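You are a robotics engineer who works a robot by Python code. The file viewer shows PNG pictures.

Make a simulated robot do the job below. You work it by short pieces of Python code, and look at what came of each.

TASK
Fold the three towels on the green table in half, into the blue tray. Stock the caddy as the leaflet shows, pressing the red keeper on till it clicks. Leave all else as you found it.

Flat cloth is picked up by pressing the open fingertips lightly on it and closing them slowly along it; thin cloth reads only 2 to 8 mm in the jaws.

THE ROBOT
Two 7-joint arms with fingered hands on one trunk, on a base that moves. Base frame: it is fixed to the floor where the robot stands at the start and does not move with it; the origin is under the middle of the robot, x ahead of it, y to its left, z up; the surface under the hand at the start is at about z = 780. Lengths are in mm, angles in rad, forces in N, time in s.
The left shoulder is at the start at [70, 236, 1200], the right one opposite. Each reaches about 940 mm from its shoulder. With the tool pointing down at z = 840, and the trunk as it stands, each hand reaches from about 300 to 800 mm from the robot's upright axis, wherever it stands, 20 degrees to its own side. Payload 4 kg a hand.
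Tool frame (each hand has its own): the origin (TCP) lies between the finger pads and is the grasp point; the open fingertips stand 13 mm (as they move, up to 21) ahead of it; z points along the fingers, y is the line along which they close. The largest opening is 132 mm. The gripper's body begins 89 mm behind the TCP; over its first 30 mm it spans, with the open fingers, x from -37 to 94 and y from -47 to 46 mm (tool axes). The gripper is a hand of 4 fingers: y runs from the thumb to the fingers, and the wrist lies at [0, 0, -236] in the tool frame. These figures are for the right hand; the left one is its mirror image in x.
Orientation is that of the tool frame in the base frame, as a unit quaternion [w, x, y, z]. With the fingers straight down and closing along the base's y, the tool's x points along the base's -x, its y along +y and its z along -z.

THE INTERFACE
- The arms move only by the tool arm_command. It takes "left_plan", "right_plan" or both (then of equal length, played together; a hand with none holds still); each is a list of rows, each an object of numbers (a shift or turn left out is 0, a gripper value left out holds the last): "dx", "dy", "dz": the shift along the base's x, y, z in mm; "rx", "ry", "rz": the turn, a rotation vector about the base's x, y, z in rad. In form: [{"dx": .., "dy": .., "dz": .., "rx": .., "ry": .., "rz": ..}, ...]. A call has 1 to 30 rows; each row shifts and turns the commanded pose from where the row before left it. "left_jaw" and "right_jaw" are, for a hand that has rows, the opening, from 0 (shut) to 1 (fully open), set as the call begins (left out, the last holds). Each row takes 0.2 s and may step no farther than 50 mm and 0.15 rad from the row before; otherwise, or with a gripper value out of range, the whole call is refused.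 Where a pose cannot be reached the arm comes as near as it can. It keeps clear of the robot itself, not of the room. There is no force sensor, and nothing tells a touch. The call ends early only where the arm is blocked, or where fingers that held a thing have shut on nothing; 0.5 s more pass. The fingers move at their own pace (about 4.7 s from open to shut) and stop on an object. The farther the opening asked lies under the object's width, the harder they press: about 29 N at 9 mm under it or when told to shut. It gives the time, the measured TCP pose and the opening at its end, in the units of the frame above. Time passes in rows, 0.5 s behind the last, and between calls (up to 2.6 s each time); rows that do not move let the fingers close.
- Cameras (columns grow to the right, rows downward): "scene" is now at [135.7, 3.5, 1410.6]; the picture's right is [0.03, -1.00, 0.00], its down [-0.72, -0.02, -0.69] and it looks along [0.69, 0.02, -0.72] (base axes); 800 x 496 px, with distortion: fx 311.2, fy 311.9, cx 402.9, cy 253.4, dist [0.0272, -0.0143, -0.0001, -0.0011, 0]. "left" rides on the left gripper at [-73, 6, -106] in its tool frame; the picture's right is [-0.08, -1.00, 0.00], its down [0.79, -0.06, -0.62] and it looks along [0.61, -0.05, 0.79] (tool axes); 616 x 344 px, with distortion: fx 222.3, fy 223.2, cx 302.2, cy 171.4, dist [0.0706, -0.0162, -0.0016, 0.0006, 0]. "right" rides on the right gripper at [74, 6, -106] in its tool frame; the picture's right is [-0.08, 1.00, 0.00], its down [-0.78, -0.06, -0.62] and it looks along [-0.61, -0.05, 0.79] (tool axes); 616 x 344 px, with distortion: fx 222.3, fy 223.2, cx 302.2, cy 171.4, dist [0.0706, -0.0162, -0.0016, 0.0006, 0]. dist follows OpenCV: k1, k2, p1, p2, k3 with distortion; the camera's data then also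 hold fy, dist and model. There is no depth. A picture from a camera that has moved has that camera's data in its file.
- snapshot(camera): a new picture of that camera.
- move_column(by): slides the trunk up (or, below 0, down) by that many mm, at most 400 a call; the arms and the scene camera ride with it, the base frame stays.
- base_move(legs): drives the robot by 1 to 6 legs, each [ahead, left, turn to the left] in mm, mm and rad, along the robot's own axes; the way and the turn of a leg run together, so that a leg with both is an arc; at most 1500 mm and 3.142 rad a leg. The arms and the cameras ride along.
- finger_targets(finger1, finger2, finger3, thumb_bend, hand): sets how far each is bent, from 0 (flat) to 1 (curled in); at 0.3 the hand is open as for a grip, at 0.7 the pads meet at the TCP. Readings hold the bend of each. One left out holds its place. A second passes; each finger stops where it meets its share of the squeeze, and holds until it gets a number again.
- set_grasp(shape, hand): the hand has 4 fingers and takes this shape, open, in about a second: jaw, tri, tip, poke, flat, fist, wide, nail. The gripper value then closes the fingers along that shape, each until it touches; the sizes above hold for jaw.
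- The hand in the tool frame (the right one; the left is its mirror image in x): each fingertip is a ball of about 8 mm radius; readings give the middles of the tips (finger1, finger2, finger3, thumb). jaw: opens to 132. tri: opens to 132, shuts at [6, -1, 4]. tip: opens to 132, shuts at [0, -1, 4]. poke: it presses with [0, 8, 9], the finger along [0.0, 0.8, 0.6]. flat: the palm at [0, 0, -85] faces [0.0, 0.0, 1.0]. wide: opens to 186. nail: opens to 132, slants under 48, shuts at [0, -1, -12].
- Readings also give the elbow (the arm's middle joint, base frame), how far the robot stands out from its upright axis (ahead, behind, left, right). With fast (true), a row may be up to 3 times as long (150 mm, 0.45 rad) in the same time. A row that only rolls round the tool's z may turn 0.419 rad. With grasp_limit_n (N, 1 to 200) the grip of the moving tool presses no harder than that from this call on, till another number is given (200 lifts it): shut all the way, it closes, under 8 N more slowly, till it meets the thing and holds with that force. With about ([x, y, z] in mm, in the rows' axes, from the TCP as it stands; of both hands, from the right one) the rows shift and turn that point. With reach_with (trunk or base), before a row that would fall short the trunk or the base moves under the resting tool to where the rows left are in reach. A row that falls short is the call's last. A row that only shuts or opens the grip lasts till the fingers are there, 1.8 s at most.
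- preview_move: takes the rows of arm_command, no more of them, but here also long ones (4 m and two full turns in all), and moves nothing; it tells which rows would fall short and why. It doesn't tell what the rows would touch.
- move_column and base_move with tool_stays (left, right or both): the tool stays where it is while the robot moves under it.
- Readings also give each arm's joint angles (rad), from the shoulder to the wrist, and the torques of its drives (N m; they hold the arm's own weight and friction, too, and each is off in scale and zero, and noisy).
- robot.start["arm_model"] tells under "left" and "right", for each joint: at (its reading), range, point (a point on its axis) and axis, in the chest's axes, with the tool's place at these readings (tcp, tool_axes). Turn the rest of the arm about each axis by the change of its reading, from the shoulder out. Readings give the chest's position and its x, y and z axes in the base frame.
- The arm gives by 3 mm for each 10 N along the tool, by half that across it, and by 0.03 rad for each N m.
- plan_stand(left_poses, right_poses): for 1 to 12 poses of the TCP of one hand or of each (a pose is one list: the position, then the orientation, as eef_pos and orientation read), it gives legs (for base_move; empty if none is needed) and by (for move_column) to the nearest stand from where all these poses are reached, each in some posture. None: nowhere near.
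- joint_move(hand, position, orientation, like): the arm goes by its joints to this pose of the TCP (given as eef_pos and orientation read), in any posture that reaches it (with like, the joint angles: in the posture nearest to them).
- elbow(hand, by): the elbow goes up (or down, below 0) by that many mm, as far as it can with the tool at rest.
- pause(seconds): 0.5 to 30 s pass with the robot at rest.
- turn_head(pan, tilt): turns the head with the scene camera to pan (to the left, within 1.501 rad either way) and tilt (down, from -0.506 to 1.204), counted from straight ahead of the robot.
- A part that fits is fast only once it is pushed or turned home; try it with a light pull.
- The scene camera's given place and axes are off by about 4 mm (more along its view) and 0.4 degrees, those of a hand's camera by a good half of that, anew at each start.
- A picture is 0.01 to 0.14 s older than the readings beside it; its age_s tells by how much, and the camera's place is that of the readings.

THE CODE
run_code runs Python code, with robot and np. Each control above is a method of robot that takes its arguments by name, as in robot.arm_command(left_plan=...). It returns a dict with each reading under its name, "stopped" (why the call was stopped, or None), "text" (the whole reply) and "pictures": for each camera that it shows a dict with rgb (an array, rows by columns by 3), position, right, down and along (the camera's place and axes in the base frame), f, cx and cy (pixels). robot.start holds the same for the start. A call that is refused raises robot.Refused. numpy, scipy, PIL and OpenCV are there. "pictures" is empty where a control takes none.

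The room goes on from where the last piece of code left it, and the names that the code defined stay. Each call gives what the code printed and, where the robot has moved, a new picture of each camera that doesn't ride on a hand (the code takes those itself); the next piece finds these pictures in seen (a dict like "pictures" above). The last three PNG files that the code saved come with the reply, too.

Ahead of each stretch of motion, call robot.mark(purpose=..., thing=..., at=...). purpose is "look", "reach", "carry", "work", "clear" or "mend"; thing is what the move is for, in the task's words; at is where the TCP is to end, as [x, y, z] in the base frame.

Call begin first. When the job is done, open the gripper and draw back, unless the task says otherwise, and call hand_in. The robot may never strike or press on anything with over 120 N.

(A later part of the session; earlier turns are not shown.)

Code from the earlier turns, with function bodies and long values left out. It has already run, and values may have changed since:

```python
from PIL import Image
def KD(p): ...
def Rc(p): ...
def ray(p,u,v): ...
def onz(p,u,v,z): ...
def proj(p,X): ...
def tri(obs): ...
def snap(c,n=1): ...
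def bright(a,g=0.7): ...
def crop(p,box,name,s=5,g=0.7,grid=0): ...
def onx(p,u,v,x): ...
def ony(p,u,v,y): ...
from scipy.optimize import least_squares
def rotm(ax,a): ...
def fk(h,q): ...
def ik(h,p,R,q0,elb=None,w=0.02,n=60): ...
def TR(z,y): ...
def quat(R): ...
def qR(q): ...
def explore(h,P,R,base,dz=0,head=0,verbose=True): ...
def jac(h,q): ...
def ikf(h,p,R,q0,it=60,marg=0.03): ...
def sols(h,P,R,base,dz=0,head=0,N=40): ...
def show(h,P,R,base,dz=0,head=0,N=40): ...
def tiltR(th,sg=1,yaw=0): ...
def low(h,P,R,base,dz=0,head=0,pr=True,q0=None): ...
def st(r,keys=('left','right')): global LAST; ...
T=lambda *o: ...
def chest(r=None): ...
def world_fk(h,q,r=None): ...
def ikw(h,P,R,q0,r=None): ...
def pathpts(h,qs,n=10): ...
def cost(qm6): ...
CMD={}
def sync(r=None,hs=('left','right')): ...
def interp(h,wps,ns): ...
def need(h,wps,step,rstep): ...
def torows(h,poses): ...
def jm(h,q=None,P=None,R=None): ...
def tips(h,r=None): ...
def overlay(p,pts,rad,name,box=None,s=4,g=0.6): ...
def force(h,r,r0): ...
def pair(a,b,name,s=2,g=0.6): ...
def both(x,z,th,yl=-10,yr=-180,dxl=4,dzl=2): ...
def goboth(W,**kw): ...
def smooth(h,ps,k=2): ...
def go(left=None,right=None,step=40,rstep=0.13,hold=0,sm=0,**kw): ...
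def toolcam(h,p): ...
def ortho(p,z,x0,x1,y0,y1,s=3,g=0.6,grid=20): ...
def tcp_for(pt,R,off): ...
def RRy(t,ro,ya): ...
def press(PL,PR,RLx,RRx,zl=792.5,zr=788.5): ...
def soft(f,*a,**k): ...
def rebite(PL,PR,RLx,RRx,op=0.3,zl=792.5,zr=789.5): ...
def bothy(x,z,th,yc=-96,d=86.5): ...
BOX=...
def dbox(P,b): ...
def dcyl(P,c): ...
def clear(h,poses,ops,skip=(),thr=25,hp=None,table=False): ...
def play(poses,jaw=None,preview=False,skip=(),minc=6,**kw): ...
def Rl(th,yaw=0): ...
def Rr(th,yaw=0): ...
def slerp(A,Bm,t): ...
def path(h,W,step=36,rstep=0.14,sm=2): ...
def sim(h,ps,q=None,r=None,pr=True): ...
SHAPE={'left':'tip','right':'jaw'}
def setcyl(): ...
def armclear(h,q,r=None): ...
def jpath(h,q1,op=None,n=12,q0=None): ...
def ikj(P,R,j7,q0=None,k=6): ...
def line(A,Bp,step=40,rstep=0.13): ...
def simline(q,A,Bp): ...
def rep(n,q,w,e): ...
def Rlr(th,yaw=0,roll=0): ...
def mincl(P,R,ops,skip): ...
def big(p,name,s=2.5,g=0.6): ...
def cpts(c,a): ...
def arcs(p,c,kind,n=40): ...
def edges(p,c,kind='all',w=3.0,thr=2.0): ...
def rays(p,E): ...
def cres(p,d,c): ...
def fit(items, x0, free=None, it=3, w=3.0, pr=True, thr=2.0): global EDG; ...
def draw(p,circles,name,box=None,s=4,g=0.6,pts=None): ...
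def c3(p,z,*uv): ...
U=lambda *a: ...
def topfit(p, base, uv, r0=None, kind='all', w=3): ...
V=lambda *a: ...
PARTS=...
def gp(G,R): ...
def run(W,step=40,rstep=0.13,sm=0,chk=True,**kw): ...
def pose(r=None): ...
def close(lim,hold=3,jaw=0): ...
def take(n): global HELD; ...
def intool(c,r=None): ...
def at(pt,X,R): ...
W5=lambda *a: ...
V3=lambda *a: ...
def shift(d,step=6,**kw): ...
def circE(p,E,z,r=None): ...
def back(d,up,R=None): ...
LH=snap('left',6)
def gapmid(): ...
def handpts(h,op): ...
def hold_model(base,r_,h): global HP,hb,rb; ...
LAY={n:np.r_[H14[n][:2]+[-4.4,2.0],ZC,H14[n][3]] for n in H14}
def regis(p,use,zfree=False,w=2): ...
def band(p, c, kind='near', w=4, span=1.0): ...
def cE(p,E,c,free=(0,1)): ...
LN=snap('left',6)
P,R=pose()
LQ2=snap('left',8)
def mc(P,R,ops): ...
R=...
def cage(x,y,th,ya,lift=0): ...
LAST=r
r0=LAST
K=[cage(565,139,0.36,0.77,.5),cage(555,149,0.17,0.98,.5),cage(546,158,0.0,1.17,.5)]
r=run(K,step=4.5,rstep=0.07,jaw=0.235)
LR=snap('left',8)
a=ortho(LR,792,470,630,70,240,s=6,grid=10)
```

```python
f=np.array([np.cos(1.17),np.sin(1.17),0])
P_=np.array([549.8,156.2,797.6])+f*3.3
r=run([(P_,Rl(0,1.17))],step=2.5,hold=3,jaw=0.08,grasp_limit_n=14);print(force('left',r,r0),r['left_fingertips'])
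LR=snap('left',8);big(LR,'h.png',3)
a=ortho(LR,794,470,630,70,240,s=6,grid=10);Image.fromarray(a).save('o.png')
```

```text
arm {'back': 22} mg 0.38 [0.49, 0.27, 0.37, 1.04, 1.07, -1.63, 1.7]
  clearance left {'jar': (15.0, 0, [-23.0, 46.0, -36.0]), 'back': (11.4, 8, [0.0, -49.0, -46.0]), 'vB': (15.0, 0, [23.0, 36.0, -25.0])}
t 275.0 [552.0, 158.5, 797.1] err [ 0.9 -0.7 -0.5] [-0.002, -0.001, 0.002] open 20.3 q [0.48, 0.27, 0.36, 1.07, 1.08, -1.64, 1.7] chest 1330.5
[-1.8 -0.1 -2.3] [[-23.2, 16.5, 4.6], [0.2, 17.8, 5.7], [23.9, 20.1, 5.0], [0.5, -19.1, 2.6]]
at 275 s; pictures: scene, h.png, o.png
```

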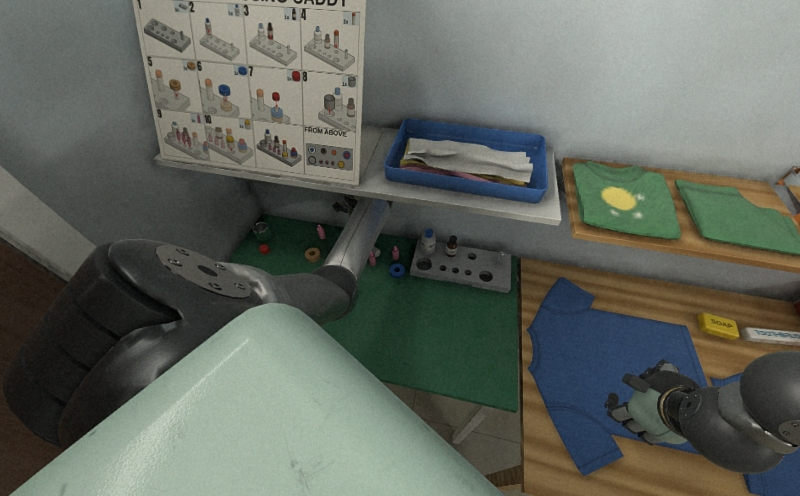

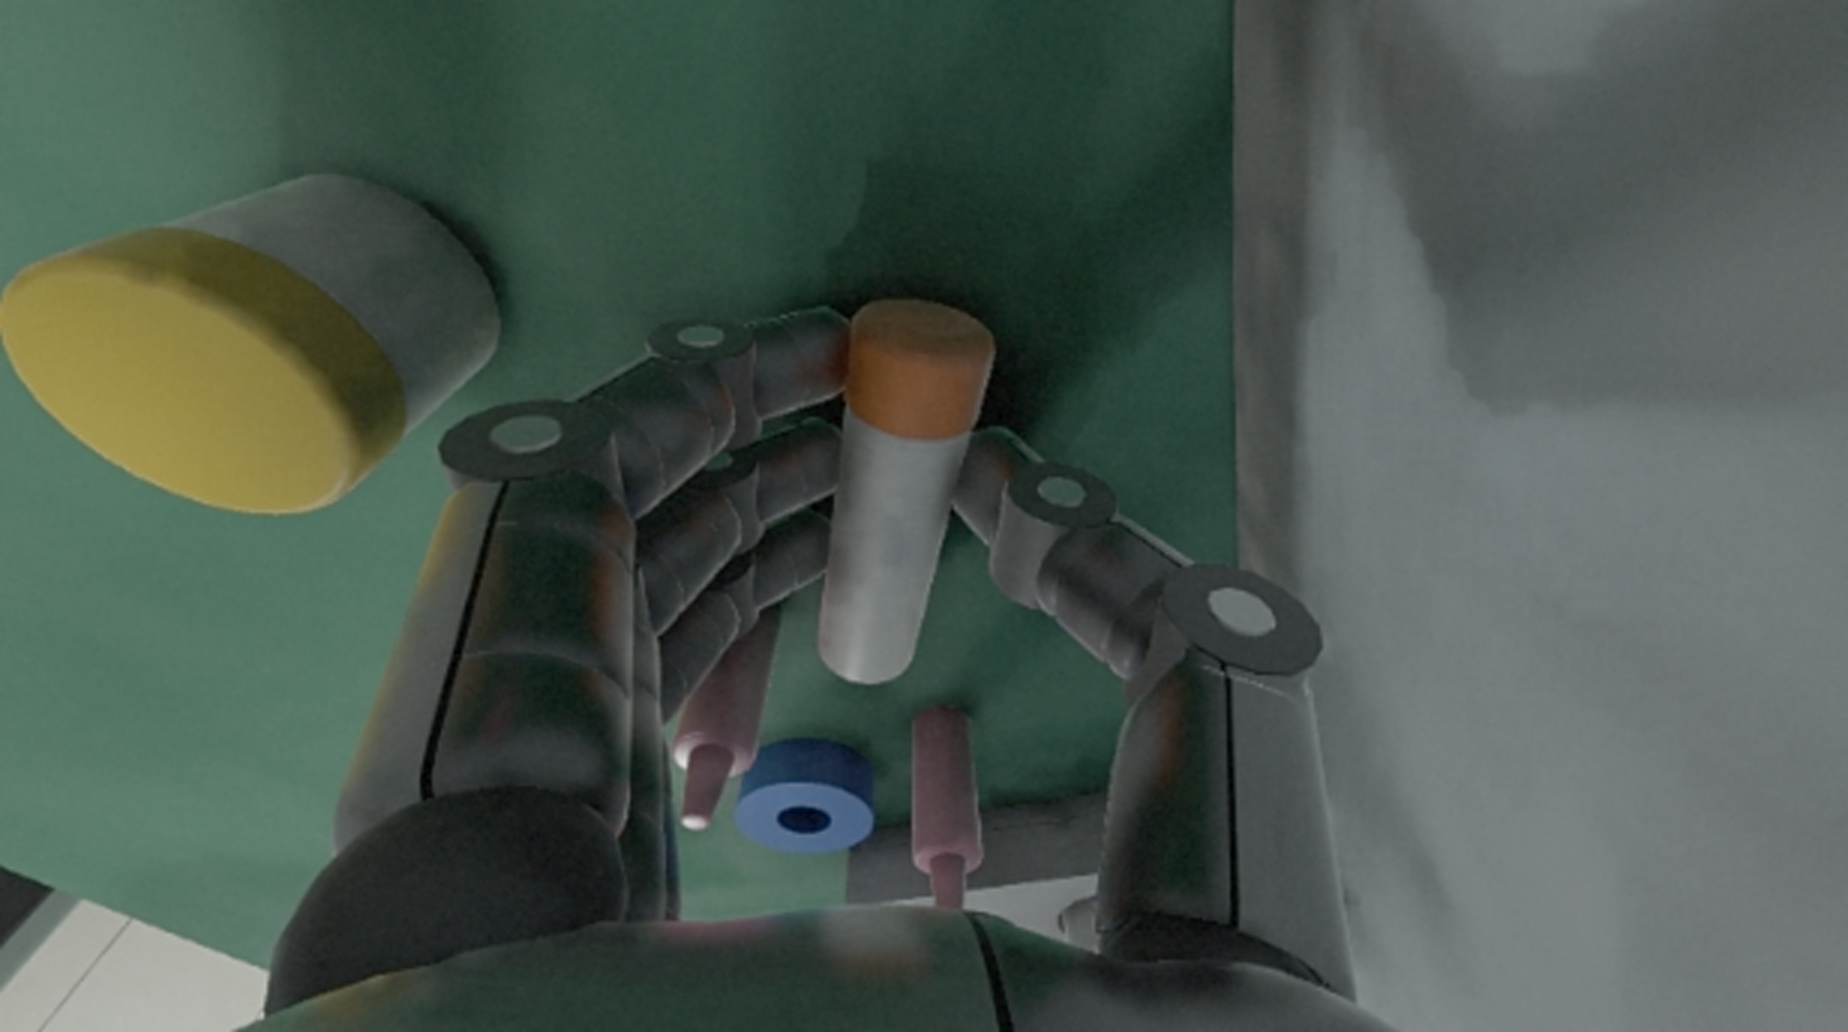

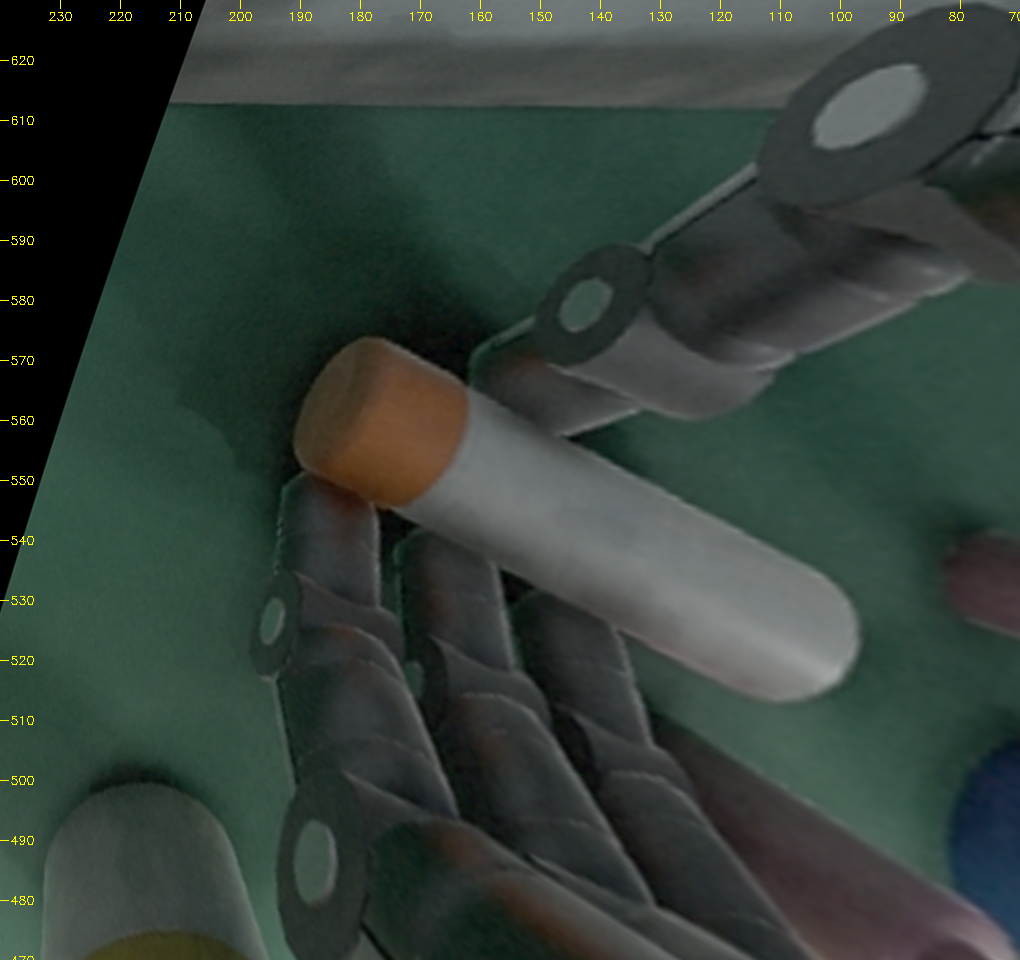

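```python
LR0=LR
robot.mark(purpose='carry',thing='orange-capped tube',at=[568,-168,848])
r=run([(CMD['left'][0]+[-1,2,16],Rl(0.08,1.14))],step=5.5);print(r['left_fingertips'])
LR=snap('left',6)
Image.fromarray(np.hstack([draw(p,[],None,(240,85,370,245),6) for p in(LR0,LR)])).save('c1.png')
HP=[np.r_[np.array([56,5,1.5])+np.array([-0.996,-0.085,0])*s+10.2*np.array([0,np.cos(a),np.sin(a)]),2] for s in np.linspace(2,81,7) for a in np.linspace(0,6.28,8,endpoint=False)]
W=[([551,166,850],Rlr(0.48,0.95,-0.02)),([542,166,888],Rlr(0.95,0.6,-0.05)),([530,150,910],Rlr(1.4,0.25,-0.08)),([522,115,914],Rlr(1.571,0.12,-0.085))]
run(W,step=20,rstep=0.13,sm=1,preview=True)
```

```text
clearance left {'back': (14.3, 0, [-18.0, -25.0, -105.0])}
t 276.0 [551.2, 160.6, 813.3] err [ 1.1 -0.6 -0.3] [0.002, 0.003, -0.003] open 20.3 q [0.43, 0.32, 0.22, 1.15, 1.14, -1.7, 1.72] chest 1330.5
[[-23.2, 16.5, 4.6], [0.2, 17.8, 5.7], [23.9, 20.1, 5.0], [0.5, -17.6, 3.0]]
  arm {'shelf': 14} mg 0.15 [-0.28, 0.59, -0.45, 1.68, 1.11, -0.17, 2.19]
  clearance left {'vB': (5.1, 1, [54.0, 15.0, 2.0]), 'vBn': (10.2, 1, [54.0, 15.0, 2.0])}
every row is in reach
left fingertips at the last pose, as now bent (base frame): [[526.0, 133.0, 935.0], [526.0, 133.0, 912.0], [526.0, 133.0, 889.0], [528.0, 97.0, 915.0]]
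at 276 s; pictures: scene, c1.png
```

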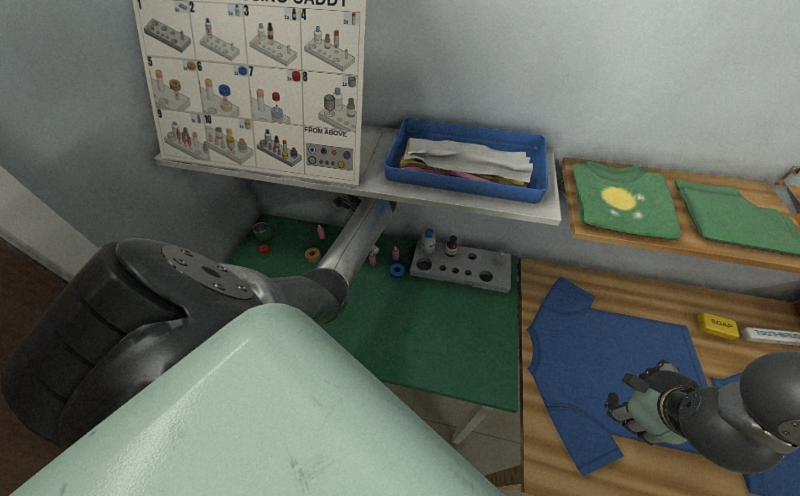

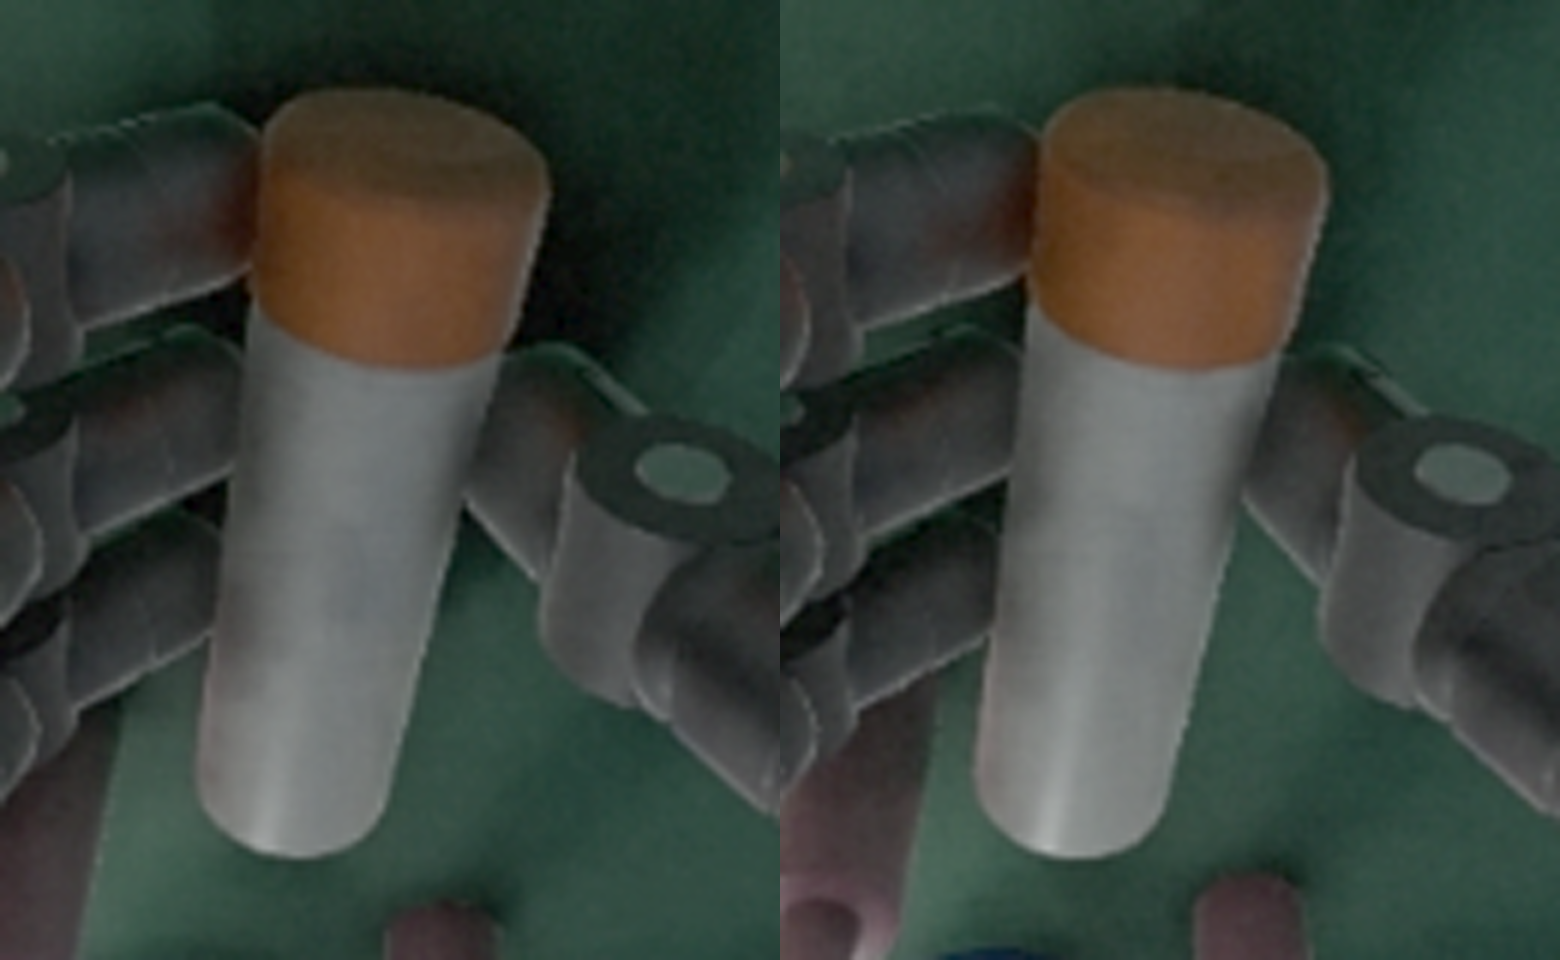

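```python
W=[([551,178,850],Rlr(0.48,1.08,-0.02)),([542,174,888],Rlr(0.95,0.68,-0.05)),([530,150,910],Rlr(1.4,0.25,-0.08)),([521,100,915],Rlr(1.571,0.12,-0.085))]
r=run(W,step=20,rstep=0.13,sm=1);print(r['left_fingertips'])
LS=snap('left',8);P,R=pose()
b0=P+R@[56,5,1.5]
# foot and cap edge, with their heights free
ce=fit([(LS,lambda x:x,[(110,250)])],np.r_[b0+[0,0,69],12.4],free=[0,1,2],w=5)
fo=fit([(LS,lambda x:x,[(110,250)])],np.r_[b0,12.2],free=[0,1,2],w=5)
draw(LS,[ce,fo],'c1.png',(240,85,370,245),6);print(b0)
```

```text
arm {'shelf': 14} mg 0.05 [-0.14, 0.7, -0.72, 1.65, 1.3, -0.3, 2.24]
  clearance left {'vB': (5.9, 0, [54.0, 15.0, 2.0]), 'vBn': (11.0, 0, [54.0, 15.0, 2.0])}
Traceback (most recent call last):
  File "code143", line 2, in <module>
    r=run(W,step=20,rstep=0.13,sm=1);print(r['left_fingertips'])
  File "code112", line 15, in run
    r=go(left=W,step=step,rstep=rstep,sm=sm,**kw)
  File "code38", line 19, in go
    return play(poses,**kw)
  File "code69", line 48, in play
    if c and min(v[0] for v in c.values())<minc and not preview: raise ValueError('too close')
                                                                 ^^^^^^^^^^^^^^^^^^^^^^^^^^^^^
ValueError: too close
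at 276 s; pictures: none, as the robot has not moved
```

```python
pv=run(W,step=20,rstep=0.13,sm=1,preview=True)
if 'every row' in pv['text']:
    r=run(W,step=20,rstep=0.13,sm=1,minc=5);print(r['left_fingertips'])
    LS=snap('left',8);P,R=pose()
    b0=P+R@[56,5,1.5]
    ce=fit([(LS,lambda x:x,[(110,250)])],np.r_[b0+[0,0,69],12.4],free=[0,1,2],w=5)
    fo=fit([(LS,lambda x:x,[(110,250)])],np.r_[b0,12.2],free=[0,1,2],w=5)
    draw(LS,[ce,fo],'c1.png',(240,85,370,245),6);print(b0)
```

```text
arm {'shelf': 14} mg 0.05 [-0.14, 0.7, -0.72, 1.65, 1.3, -0.3, 2.24]
  clearance left {'vB': (5.9, 0, [54.0, 15.0, 2.0]), 'vBn': (11.0, 0, [54.0, 15.0, 2.0])}
every row is in reach
left fingertips at the last pose, as now bent (base frame): [[525.0, 118.0, 936.0], [525.0, 118.0, 913.0], [525.0, 118.0, 890.0], [527.0, 82.0, 916.0]]
  arm {'shelf': 14} mg 0.05 [-0.14, 0.7, -0.72, 1.65, 1.3, -0.3, 2.24]
  clearance left {'vB': (5.9, 0, [54.0, 15.0, 2.0]), 'vBn': (11.0, 0, [54.0, 15.0, 2.0])}
t 280.0 [522.3, 99.1, 914.9] err [ 1.3 -0.9 -0.1] [0.001, -0.0, 0.0] open 20.3 q [-0.2, 0.64, -0.6, 1.67, 1.22, -0.24, 2.2] chest 1330.9
[[-23.2, 16.5, 4.6], [0.1, 17.0, 4.6], [23.3, 19.5, 6.0], [0.6, -18.9, 2.4]]
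[427.7, 98.6, 988.3, 12.4] n 1 med 0.00
Traceback (most recent call last):
  File "code144", line 7, in <module>
    fo=fit([(LS,lambda x:x,[(110,250)])],np.r_[b0,12.2],free=[0,1,2],w=5)
  File "code110", line 35, in fit
    Es=[edges(p,f(x),kind,w if k==0 else max(1.5,w/2),thr) for p,f,kind in items];ds=[rays(p,E) for (p,_,_),E in zip(items,Es)]
                                                                                      ~~~~^^^^^
  File "code110", line 27, in rays
    K,D=KD(p);u=cv2.undistortPoints(np.array(E,float).reshape(-1,1,2),K,D)[:,0];d=np.c_[u,np.ones(len(u))]@Rc(p).T;return d/np.linalg.norm(d,axis=1)[:,None]
                ~~~~~~~~~~~~~~~~~~~^^^^^^^^^^^^^^^^^^^^^^^^^^^^^^^^^^^^^^^
cv2.error: OpenCV(4.12.0) /io/opencv/modules/calib3d/src/undistort.dispatch.cpp:347: error: (-215:Assertion failed) CV_IS_MAT(_src) && CV_IS_MAT(_dst) && (_src->rows == 1 || _src->cols == 1) && (_dst->rows == 1 || _dst->cols == 1) && _src->cols + _src->rows - 1 == _dst->rows + _dst->cols - 1 && (CV_MAT_TYPE(_src->type) == CV_32FC2 || CV_MAT_TYPE(_src->type) == CV_64FC2) && (CV_MAT_TYPE(_dst->type) == CV_32FC2 || CV_MAT_TYPE(_dst->type) == CV_64FC2) in function 'cvUndistortPointsInternal'
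at 280 s; pictures: scene
```

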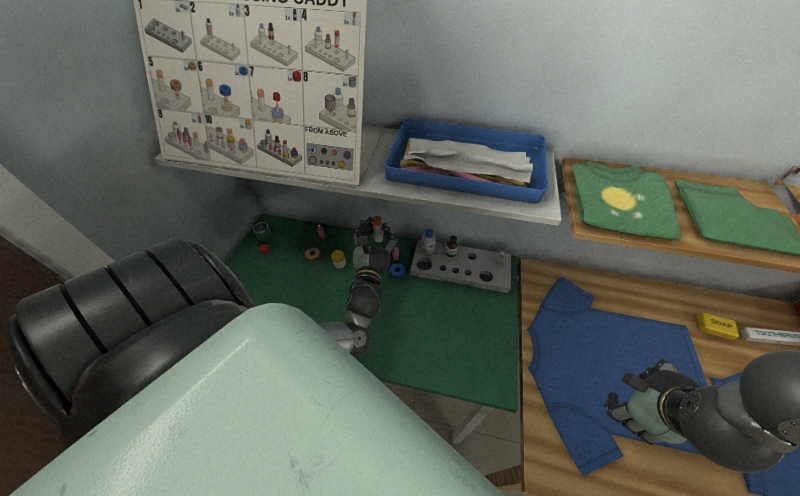

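```python
a=draw(LS,[np.r_[b0,12.2],np.r_[b0+[0,0,69],12.4],np.r_[b0+[0,0,83],12.4]],None,(240,85,370,245),6)
Image.fromarray(np.hstack([draw(LR,[],None,(240,85,370,245),6),a])).save('c1.png');print(b0)
```

```text
[523.8  99.6 858.7]
at 280 s; pictures: c1.png
```

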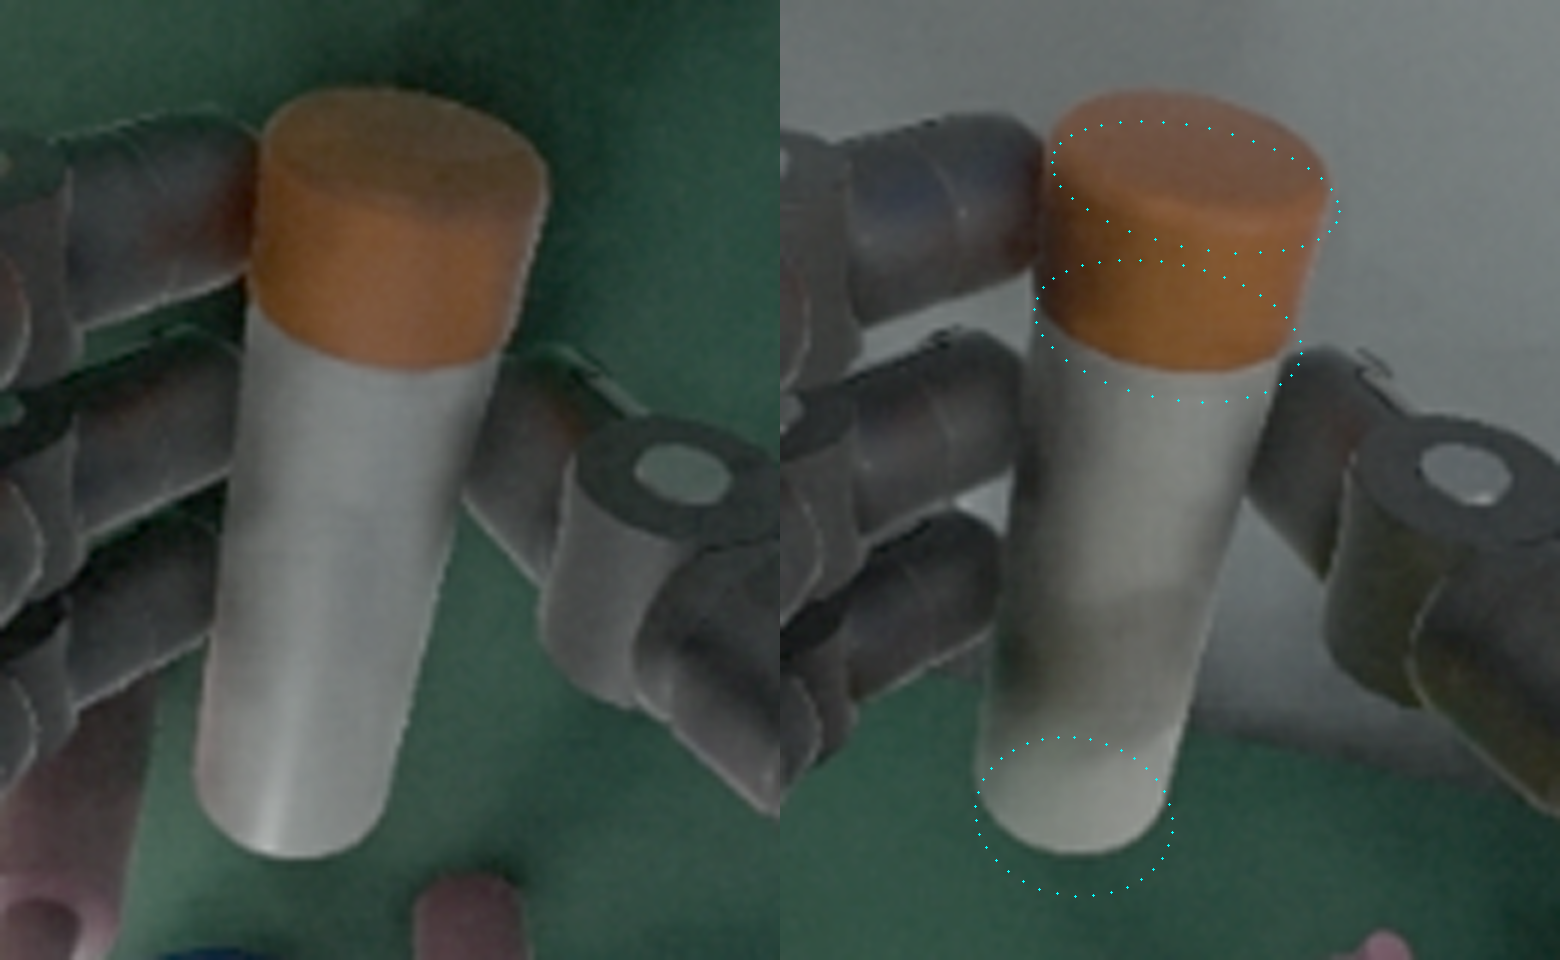

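```python
C6=lambda *a:[((u-780+.5)/6-.5+240,(v+.5)/6-.5+85) for u,v in a]
for z in(862,864,866,868,870):
    fo=fit([(LS,lambda x:x,[(125,250)])],c3(LS,z,*C6((985,810),(1080,854),(1160,815))),free=[0,1,3],w=1.5,pr=False)
    ce=fit([(LS,lambda x:x,[(130,245)])],c3(LS,z+69,*C6((1040,322),(1180,371),(1280,352))),free=[0,1,3],w=1.5,pr=False)
    print(fo.round(2),intool(fo).round(1),ce.round(2),intool(ce).round(1))
```

```text
[526.4 100.8 862.   11.7] [52.6  5.6  4.2] [522.5 100.3 931.   12.2] [-16.1  -0.2   0.4]
[524.6 100.8 864.   11.5] [50.6  5.6  2.5] [518.8 100.2 933.   11.8] [-18.2  -0.   -3.3]
[522.9 100.7 866.   11.3] [48.6  5.6  0.7] [515.1 100.1 935.   11.3] [-20.2   0.1  -7. ]
[521.1 100.7 868.   11.2] [46.6  5.6 -1. ] [511.4 100.  937.   10.9] [-22.2   0.3 -10.7]
[519.3 100.6 870.   11. ] [44.6  5.6 -2.8] [507.6  99.9 939.   10.5] [-24.2   0.5 -14.5]
at 280 s; pictures: none, as the robot has not moved
```

```python
hb=np.array([52.9,5.6,4.3]);rb=11.7
HP=[np.r_[hb+np.array([-0.996,-0.09,0])*s+10.2*np.array([0,np.cos(a),np.sin(a)]),2] for s in np.linspace(2,81,7) for a in np.linspace(0,6.28,8,endpoint=False)]
Rp=Rlr(1.571,0.08,-0.09);tg=np.array([568.6,-168.0])
W=[at(hb,[520,-130,860],Rp),at(hb,[560,-168,838],Rp),at(hb,[*tg,812],Rp)]
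pv=run(W,step=[40,24,11],sm=1,preview=True)
if 'every row' in pv['text']:
    r=run(W,step=[40,24,11],sm=1,minc=5);print(r['left_fingertips'],r['left_elbow'])
    LT=snap('left',8);P,R=pose()
    draw(LT,[np.r_[P+R@hb,rb],np.r_[tg,805,13]]+[LAY[n] for n in('v2','v3','jar')],'c1.png',(180,90,440,320),5,g=0.55)
```

```text
arm {} mg 0.20 [0.31, -0.01, -0.69, 0.89, 1.18, -0.02, 2.14]
  clearance left {'caddy': (6.1, 35, [51.0, 16.0, 4.0]), 'iodine': (13.5, 35, [23.0, 36.0, -15.0])}
every row is in reach
left fingertips at the last pose, as now bent (base frame): [[569.0, -151.0, 886.0], [569.0, -152.0, 863.0], [570.0, -151.0, 840.0], [570.0, -188.0, 866.0]]
  clearance left {'caddy': (6.1, 35, [51.0, 16.0, 4.0]), 'iodine': (13.5, 35, [23.0, 36.0, -15.0])}
t 283.6 [565.9, -169.3, 864.7] err [ 1.5 -0.1 -0.5] [-0.003, -0.002, 0.002] open 20.3 q [0.29, -0.02, -0.64, 0.91, 1.15, 0.02, 2.1] chest 1331.1
[[-23.2, 16.5, 4.6], [0.1, 17.0, 4.6], [23.3, 19.5, 6.0], [0.6, -18.9, 2.4]] [119.1, 13.0, 1006.0]
at 284 s; pictures: scene, c1.png
```

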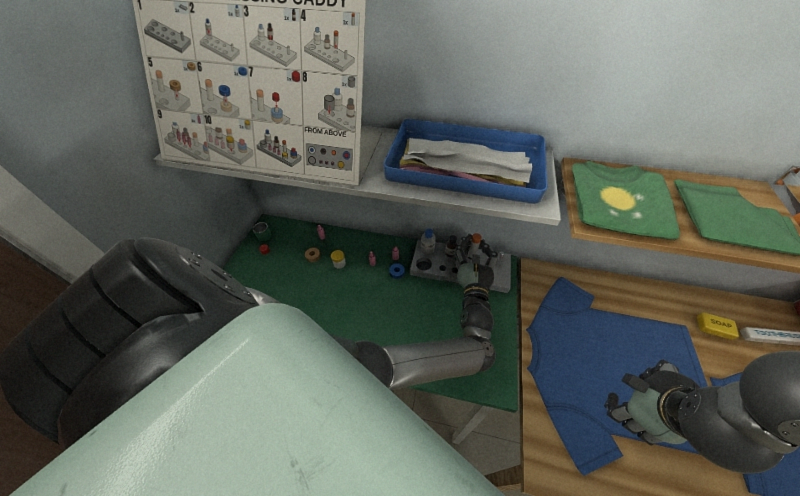

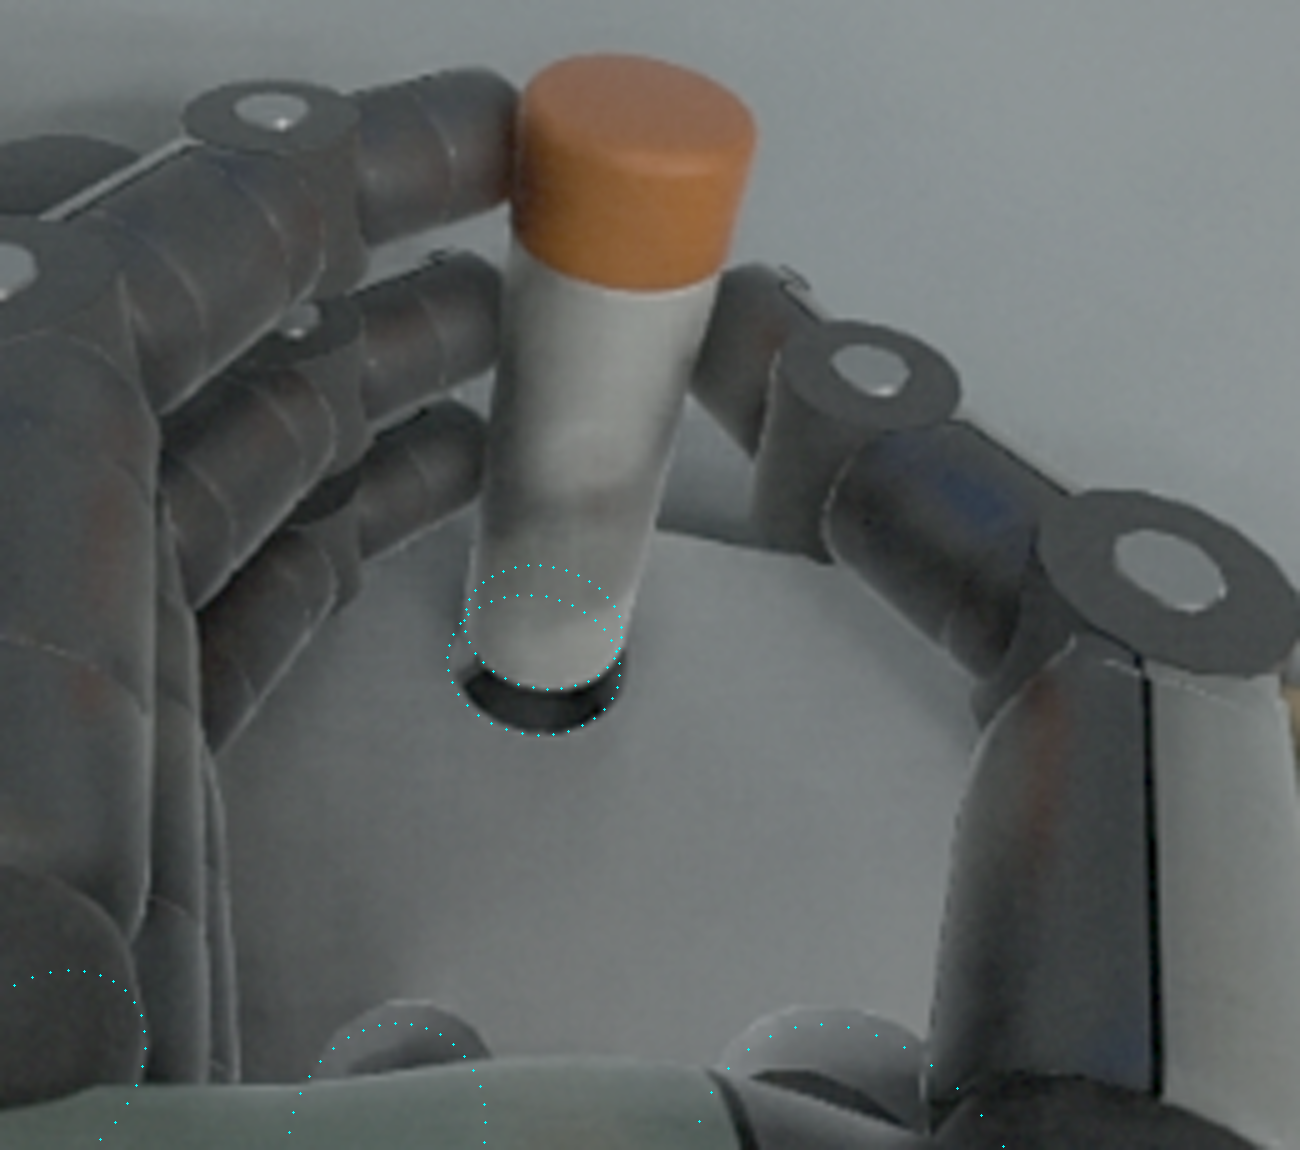

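```python
C5=lambda *a:[((u+.5)/5-.5+180,(v+.5)/5-.5+90) for u,v in a]
hT=fit([(LT,lambda x:x,[(140,262)])],c3(LT,805,*C5((463,680),(540,735),(622,690))),free=[0,1,3],w=1.5);ET=EDG[0]
h3=fit([(LT,lambda x:x,[(-45,50)])],c3(LT,805,*C5((335,1035),(415,1001),(488,1052))),free=[0,1,3],w=1.5);E3=EDG[0]
hJ=fit([(LT,lambda x:x,[(-15,48)])],c3(LT,805,*C5((725,1055),(820,1008),(915,1035))),free=[0,1,3],w=1.5);EJ=EDG[0]
# better layout from the close views
print({n:LAY[n].round(1).tolist() for n in LAY})
for nm,p_ in(('LN',LN),('LH',LH),('LQ',LQ2)):
    print(nm)
    for n in('v1','v2','v3','tube','jar','cup'):
        if (nm,n) in(('LN','v1'),('LN','v2'),('LN','v3'),('LH','v1'),('LH','v2'),('LH','cup'),('LQ','v1'),('LQ','v2'),('LQ','v3'),('LQ','tube'),('LQ','jar')):
            print('  ',n,end=' ');fit([(p_,lambda x:x,'all')],LAY[n],free=[0,1,3],w=3)
ds=[rays(LT,E) for E in(ET,E3,EJ)]
s=least_squares(lambda x:np.concatenate([cres(LT,d,LAY[n]+[x[0],x[1],x[2],0]) for d,n in zip(ds,('tube','v3','jar'))]),[0,0,0],loss='soft_l1',f_scale=.3);print(s.x,np.abs(s.fun).mean())
draw(LT,[LAY[n]+[*s.x,0] for n in('tube','v3','jar')],'c1.png',(220,190,400,320),7,g=0.55,pts=np.vstack([ET,E3,EJ]))
print('back edge',[onz(LT,*uv,z).round(1).tolist() for uv in C5((670,531),(820,562)) for z in(805,801)],'LN back edge',[onz(LN,*uv,805).round(1).tolist() for uv in V3((1000,364),(1250,438))])
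```

```text
[569.0, -168.8, 805.0, 12.9] n 13 med 0.07
[507.0, -162.3, 805.0, 11.3] n 10 med 0.08
[504.7, -212.6, 805.0, 20.9] n 7 med 0.19
{'jar': [504.8, -212.0, 805.0, 19.0], 'tube': [568.3, -168.2, 805.0, 13.0], 'v3': [506.2, -161.5, 805.0, 9.9], 'v2': [506.6, -125.5, 805.0, 9.9], 'v1': [507.0, -89.2, 805.0, 9.9], 'iodine': [569.0, -104.6, 805.0, 16.9], 'saline': [569.6, -34.1, 805.0, 20.8], 'cup': [510.7, -33.7, 805.0, 22.7]}
LN
   v1 [507.9, -89.4, 805.0, 10.0] n 40 med 0.12
   v2 [505.7, -125.6, 805.0, 8.4] n 40 med 0.24
   v3 [507.6, -161.7, 805.0, 10.0] n 40 med 0.11
LH
   v1 [507.9, -89.5, 805.0, 10.0] n 40 med 0.11
   v2 [507.5, -125.6, 805.0, 10.0] n 40 med 0.08
   cup [511.1, -34.2, 805.0, 23.0] n 39 med 0.11
LQ
   v1 [504.9, -90.9, 805.0, 10.0] n 40 med 0.08
   v2 [504.4, -126.8, 805.0, 9.9] n 40 med 0.06
   v3 [504.1, -162.8, 805.0, 10.0] n 40 med 0.08
   tube [565.1, -169.7, 805.0, 13.0] n 40 med 0.05
   jar [502.4, -212.6, 805.0, 19.0] n 40 med 0.10
[ 4.4 -1.  -5. ] 0.2699464025544021
back edge [[601.7, -187.6, 805.0], [606.0, -188.3, 801.0], [600.9, -214.4, 805.0], [605.2, -215.9, 801.0]] LN back edge [[603.1, -133.7, 805.0], [602.5, -223.8, 805.0]]
at 284 s; pictures: c1.png
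```

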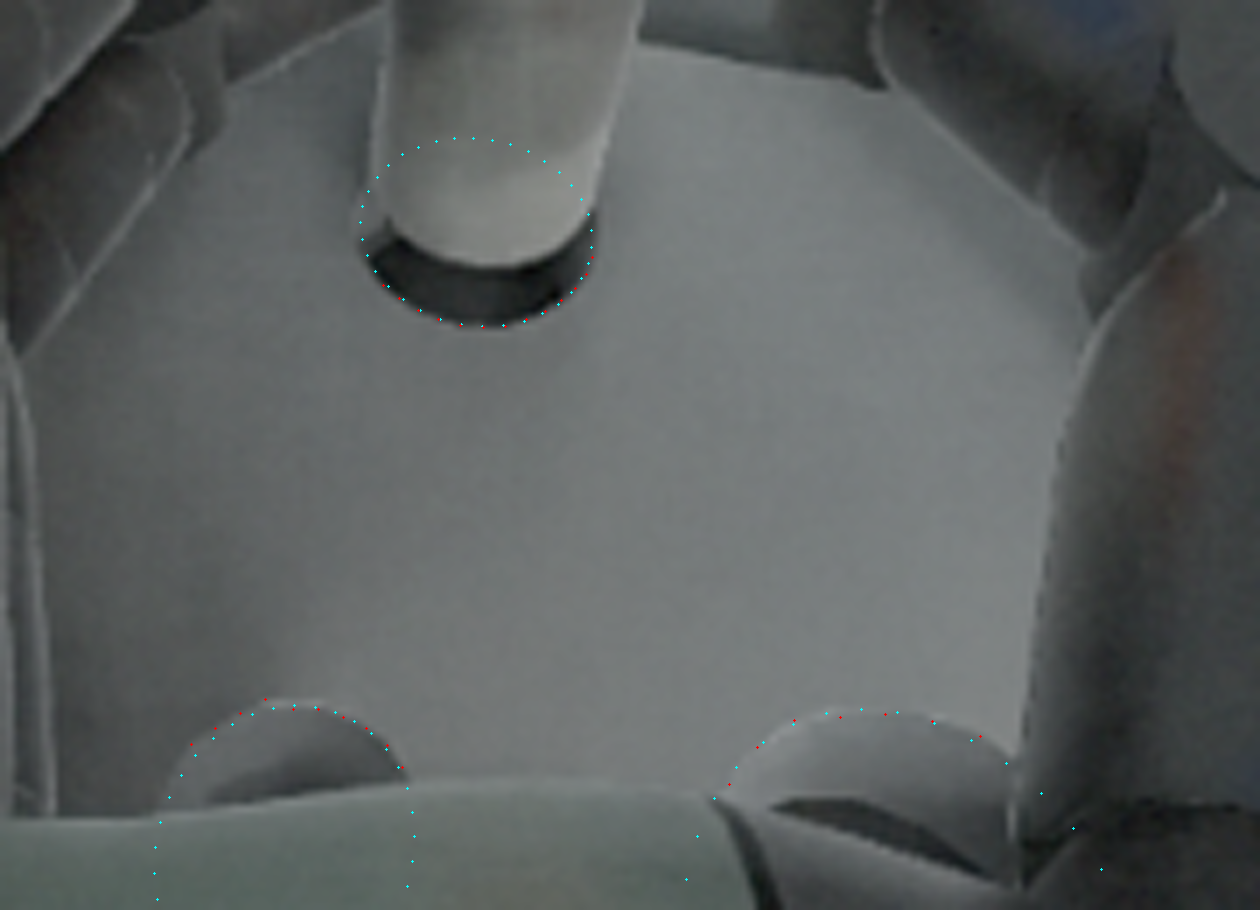

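```python
for n,v in {'v1':(507.9,-89.4),'v2':(507.5,-125.5),'v3':(507.3,-161.6),'tube':(568.3,-168.4),'jar':(505.6,-211.5),'cup':(511.0,-34.0),'iodine':(568.9,-104.8),'saline':(569.5,-34.3)}.items():LAY[n][:2]=v
for n in('v1','v2','v3'):LAY[n][3]=10.0
fo=fit([(LT,lambda x:x,[(130,245)])],np.r_[P+R@hb,rb],free=[0,1],w=1.5)
d=np.array([569.8,-168.9])-fo[:2];print(d)
r0=LAST;c0=CMD['left'][0].copy()
r=run([(c0+[d[0],d[1],-4],None),(c0+[d[0],d[1],-12],None)],step=[4,2.7],skip=('caddy',));print(force('left',r,r0))
LU=snap('left',8);P,R=pose()
draw(LU,[np.r_[P+R@hb,rb]],'c1.png',(230,90,380,260),6,g=0.55)
```

```text
[569.9, -168.6, 811.5, 11.7] n 12 med 0.06
[-0.1 -0.3]
  clearance left {'iodine': (13.1, 14, [0.0, 36.0, -15.0])}
t 284.9 [565.5, -170.0, 852.0] err [ 1.3 -0.5 -1.2] [-0.003, -0.002, 0.002] open 19.9 q [0.31, -0.04, -0.62, 0.83, 1.15, 0.06, 2.14] chest 1331.0
[-0.  -0.2 -0.1]
at 285 s; pictures: scene, c1.png
```

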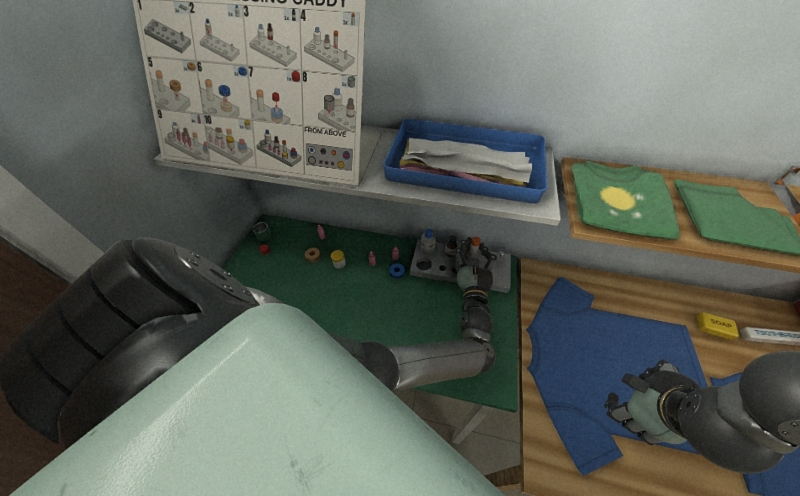

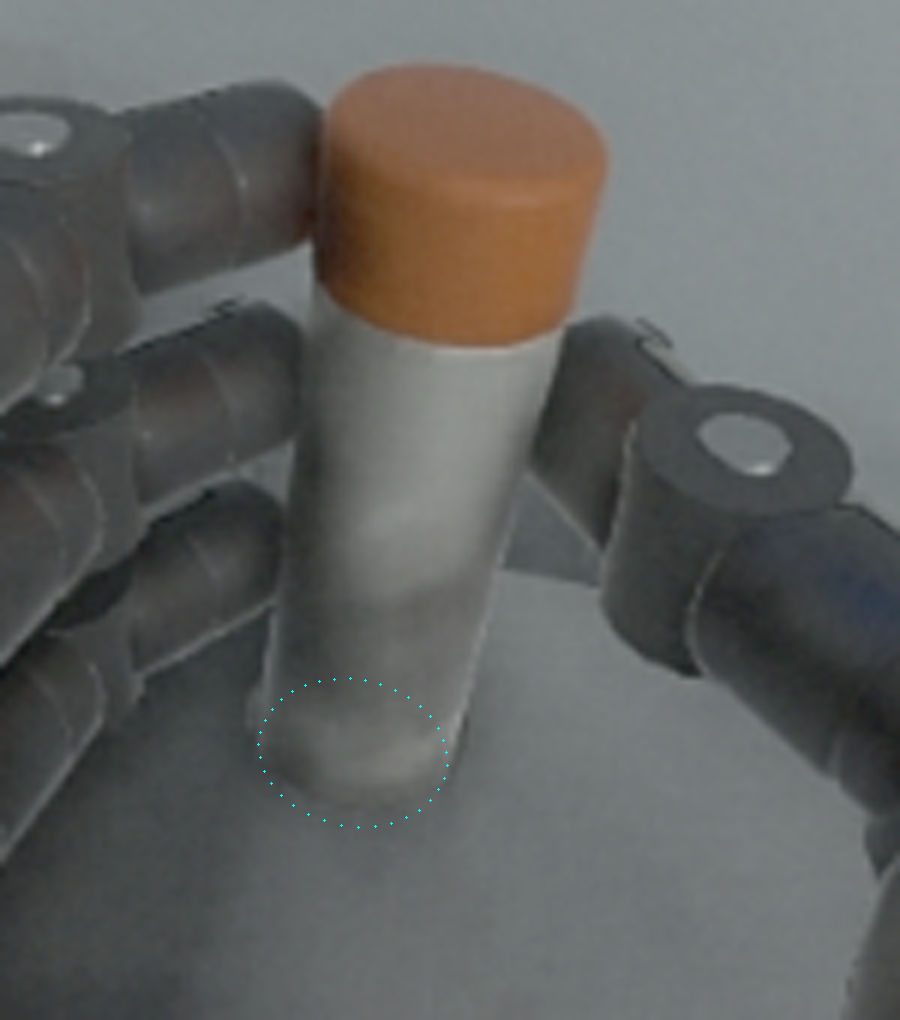

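```python
r=run([(c0+[d[0],d[1],-16.5],None)],step=2.5,skip=('caddy',));print(force('left',r,r0))
HP=[]
robot.mark(purpose='clear',thing='orange-capped tube',at=[490,-170,885])
c1=CMD['left'][0].copy()
r=run([(c1,None),(c1,None),(c1+[-1,0,1],None),(c1+[-25,-2,6],None),(c1+[-75,-2,38],Rlr(1.3,0.1,-0.03))],step=[5,5,5,13,22],jaw=0.27,grasp_limit_n=200,minc=3)
PARTS['tube']=(568.3,-168.4,12.6,83,788);setcyl()
LV=snap('left',8);draw(LV,[[568.3,-168.4,788+83,12],[568.9,-104.8,788+81,11]],'h.png',s=3)
```

```text
arm {'table': 22} mg 0.32 [0.32, -0.05, -0.61, 0.79, 1.14, 0.08, 2.16]
  clearance left {'iodine': (12.4, 5, [0.0, 35.0, -15.0])}
t 285.6 [565.8, -170.2, 848.5] err [ 1.6 -0.7 -0.2] [-0.003, -0.003, 0.002] open 19.9 q [0.32, -0.05, -0.61, 0.8, 1.15, 0.08, 2.16] chest 1331.0
[0.2 0.2 0.6]
  arm {'table': 22} mg 0.23 [0.11, 0.04, -0.7, 1.47, 1.24, -0.35, 1.68]
  clearance left {'caddy': (5.2, 5, [23.0, 37.0, -75.0]), 'iodine': (8.2, 5, [0.0, 41.0, -15.0]), 'iodinen': (13.7, 5, [-23.0, 36.0, -8.0])}
t 288.7 [490.1, -172.2, 886.8] err [ 0.9 -0.7  0.1] [-0.003, 0.0, -0.004] open 35.1 q [0.1, 0.04, -0.7, 1.48, 1.23, -0.35, 1.68] chest 1330.7
at 289 s; pictures: scene, h.png
```

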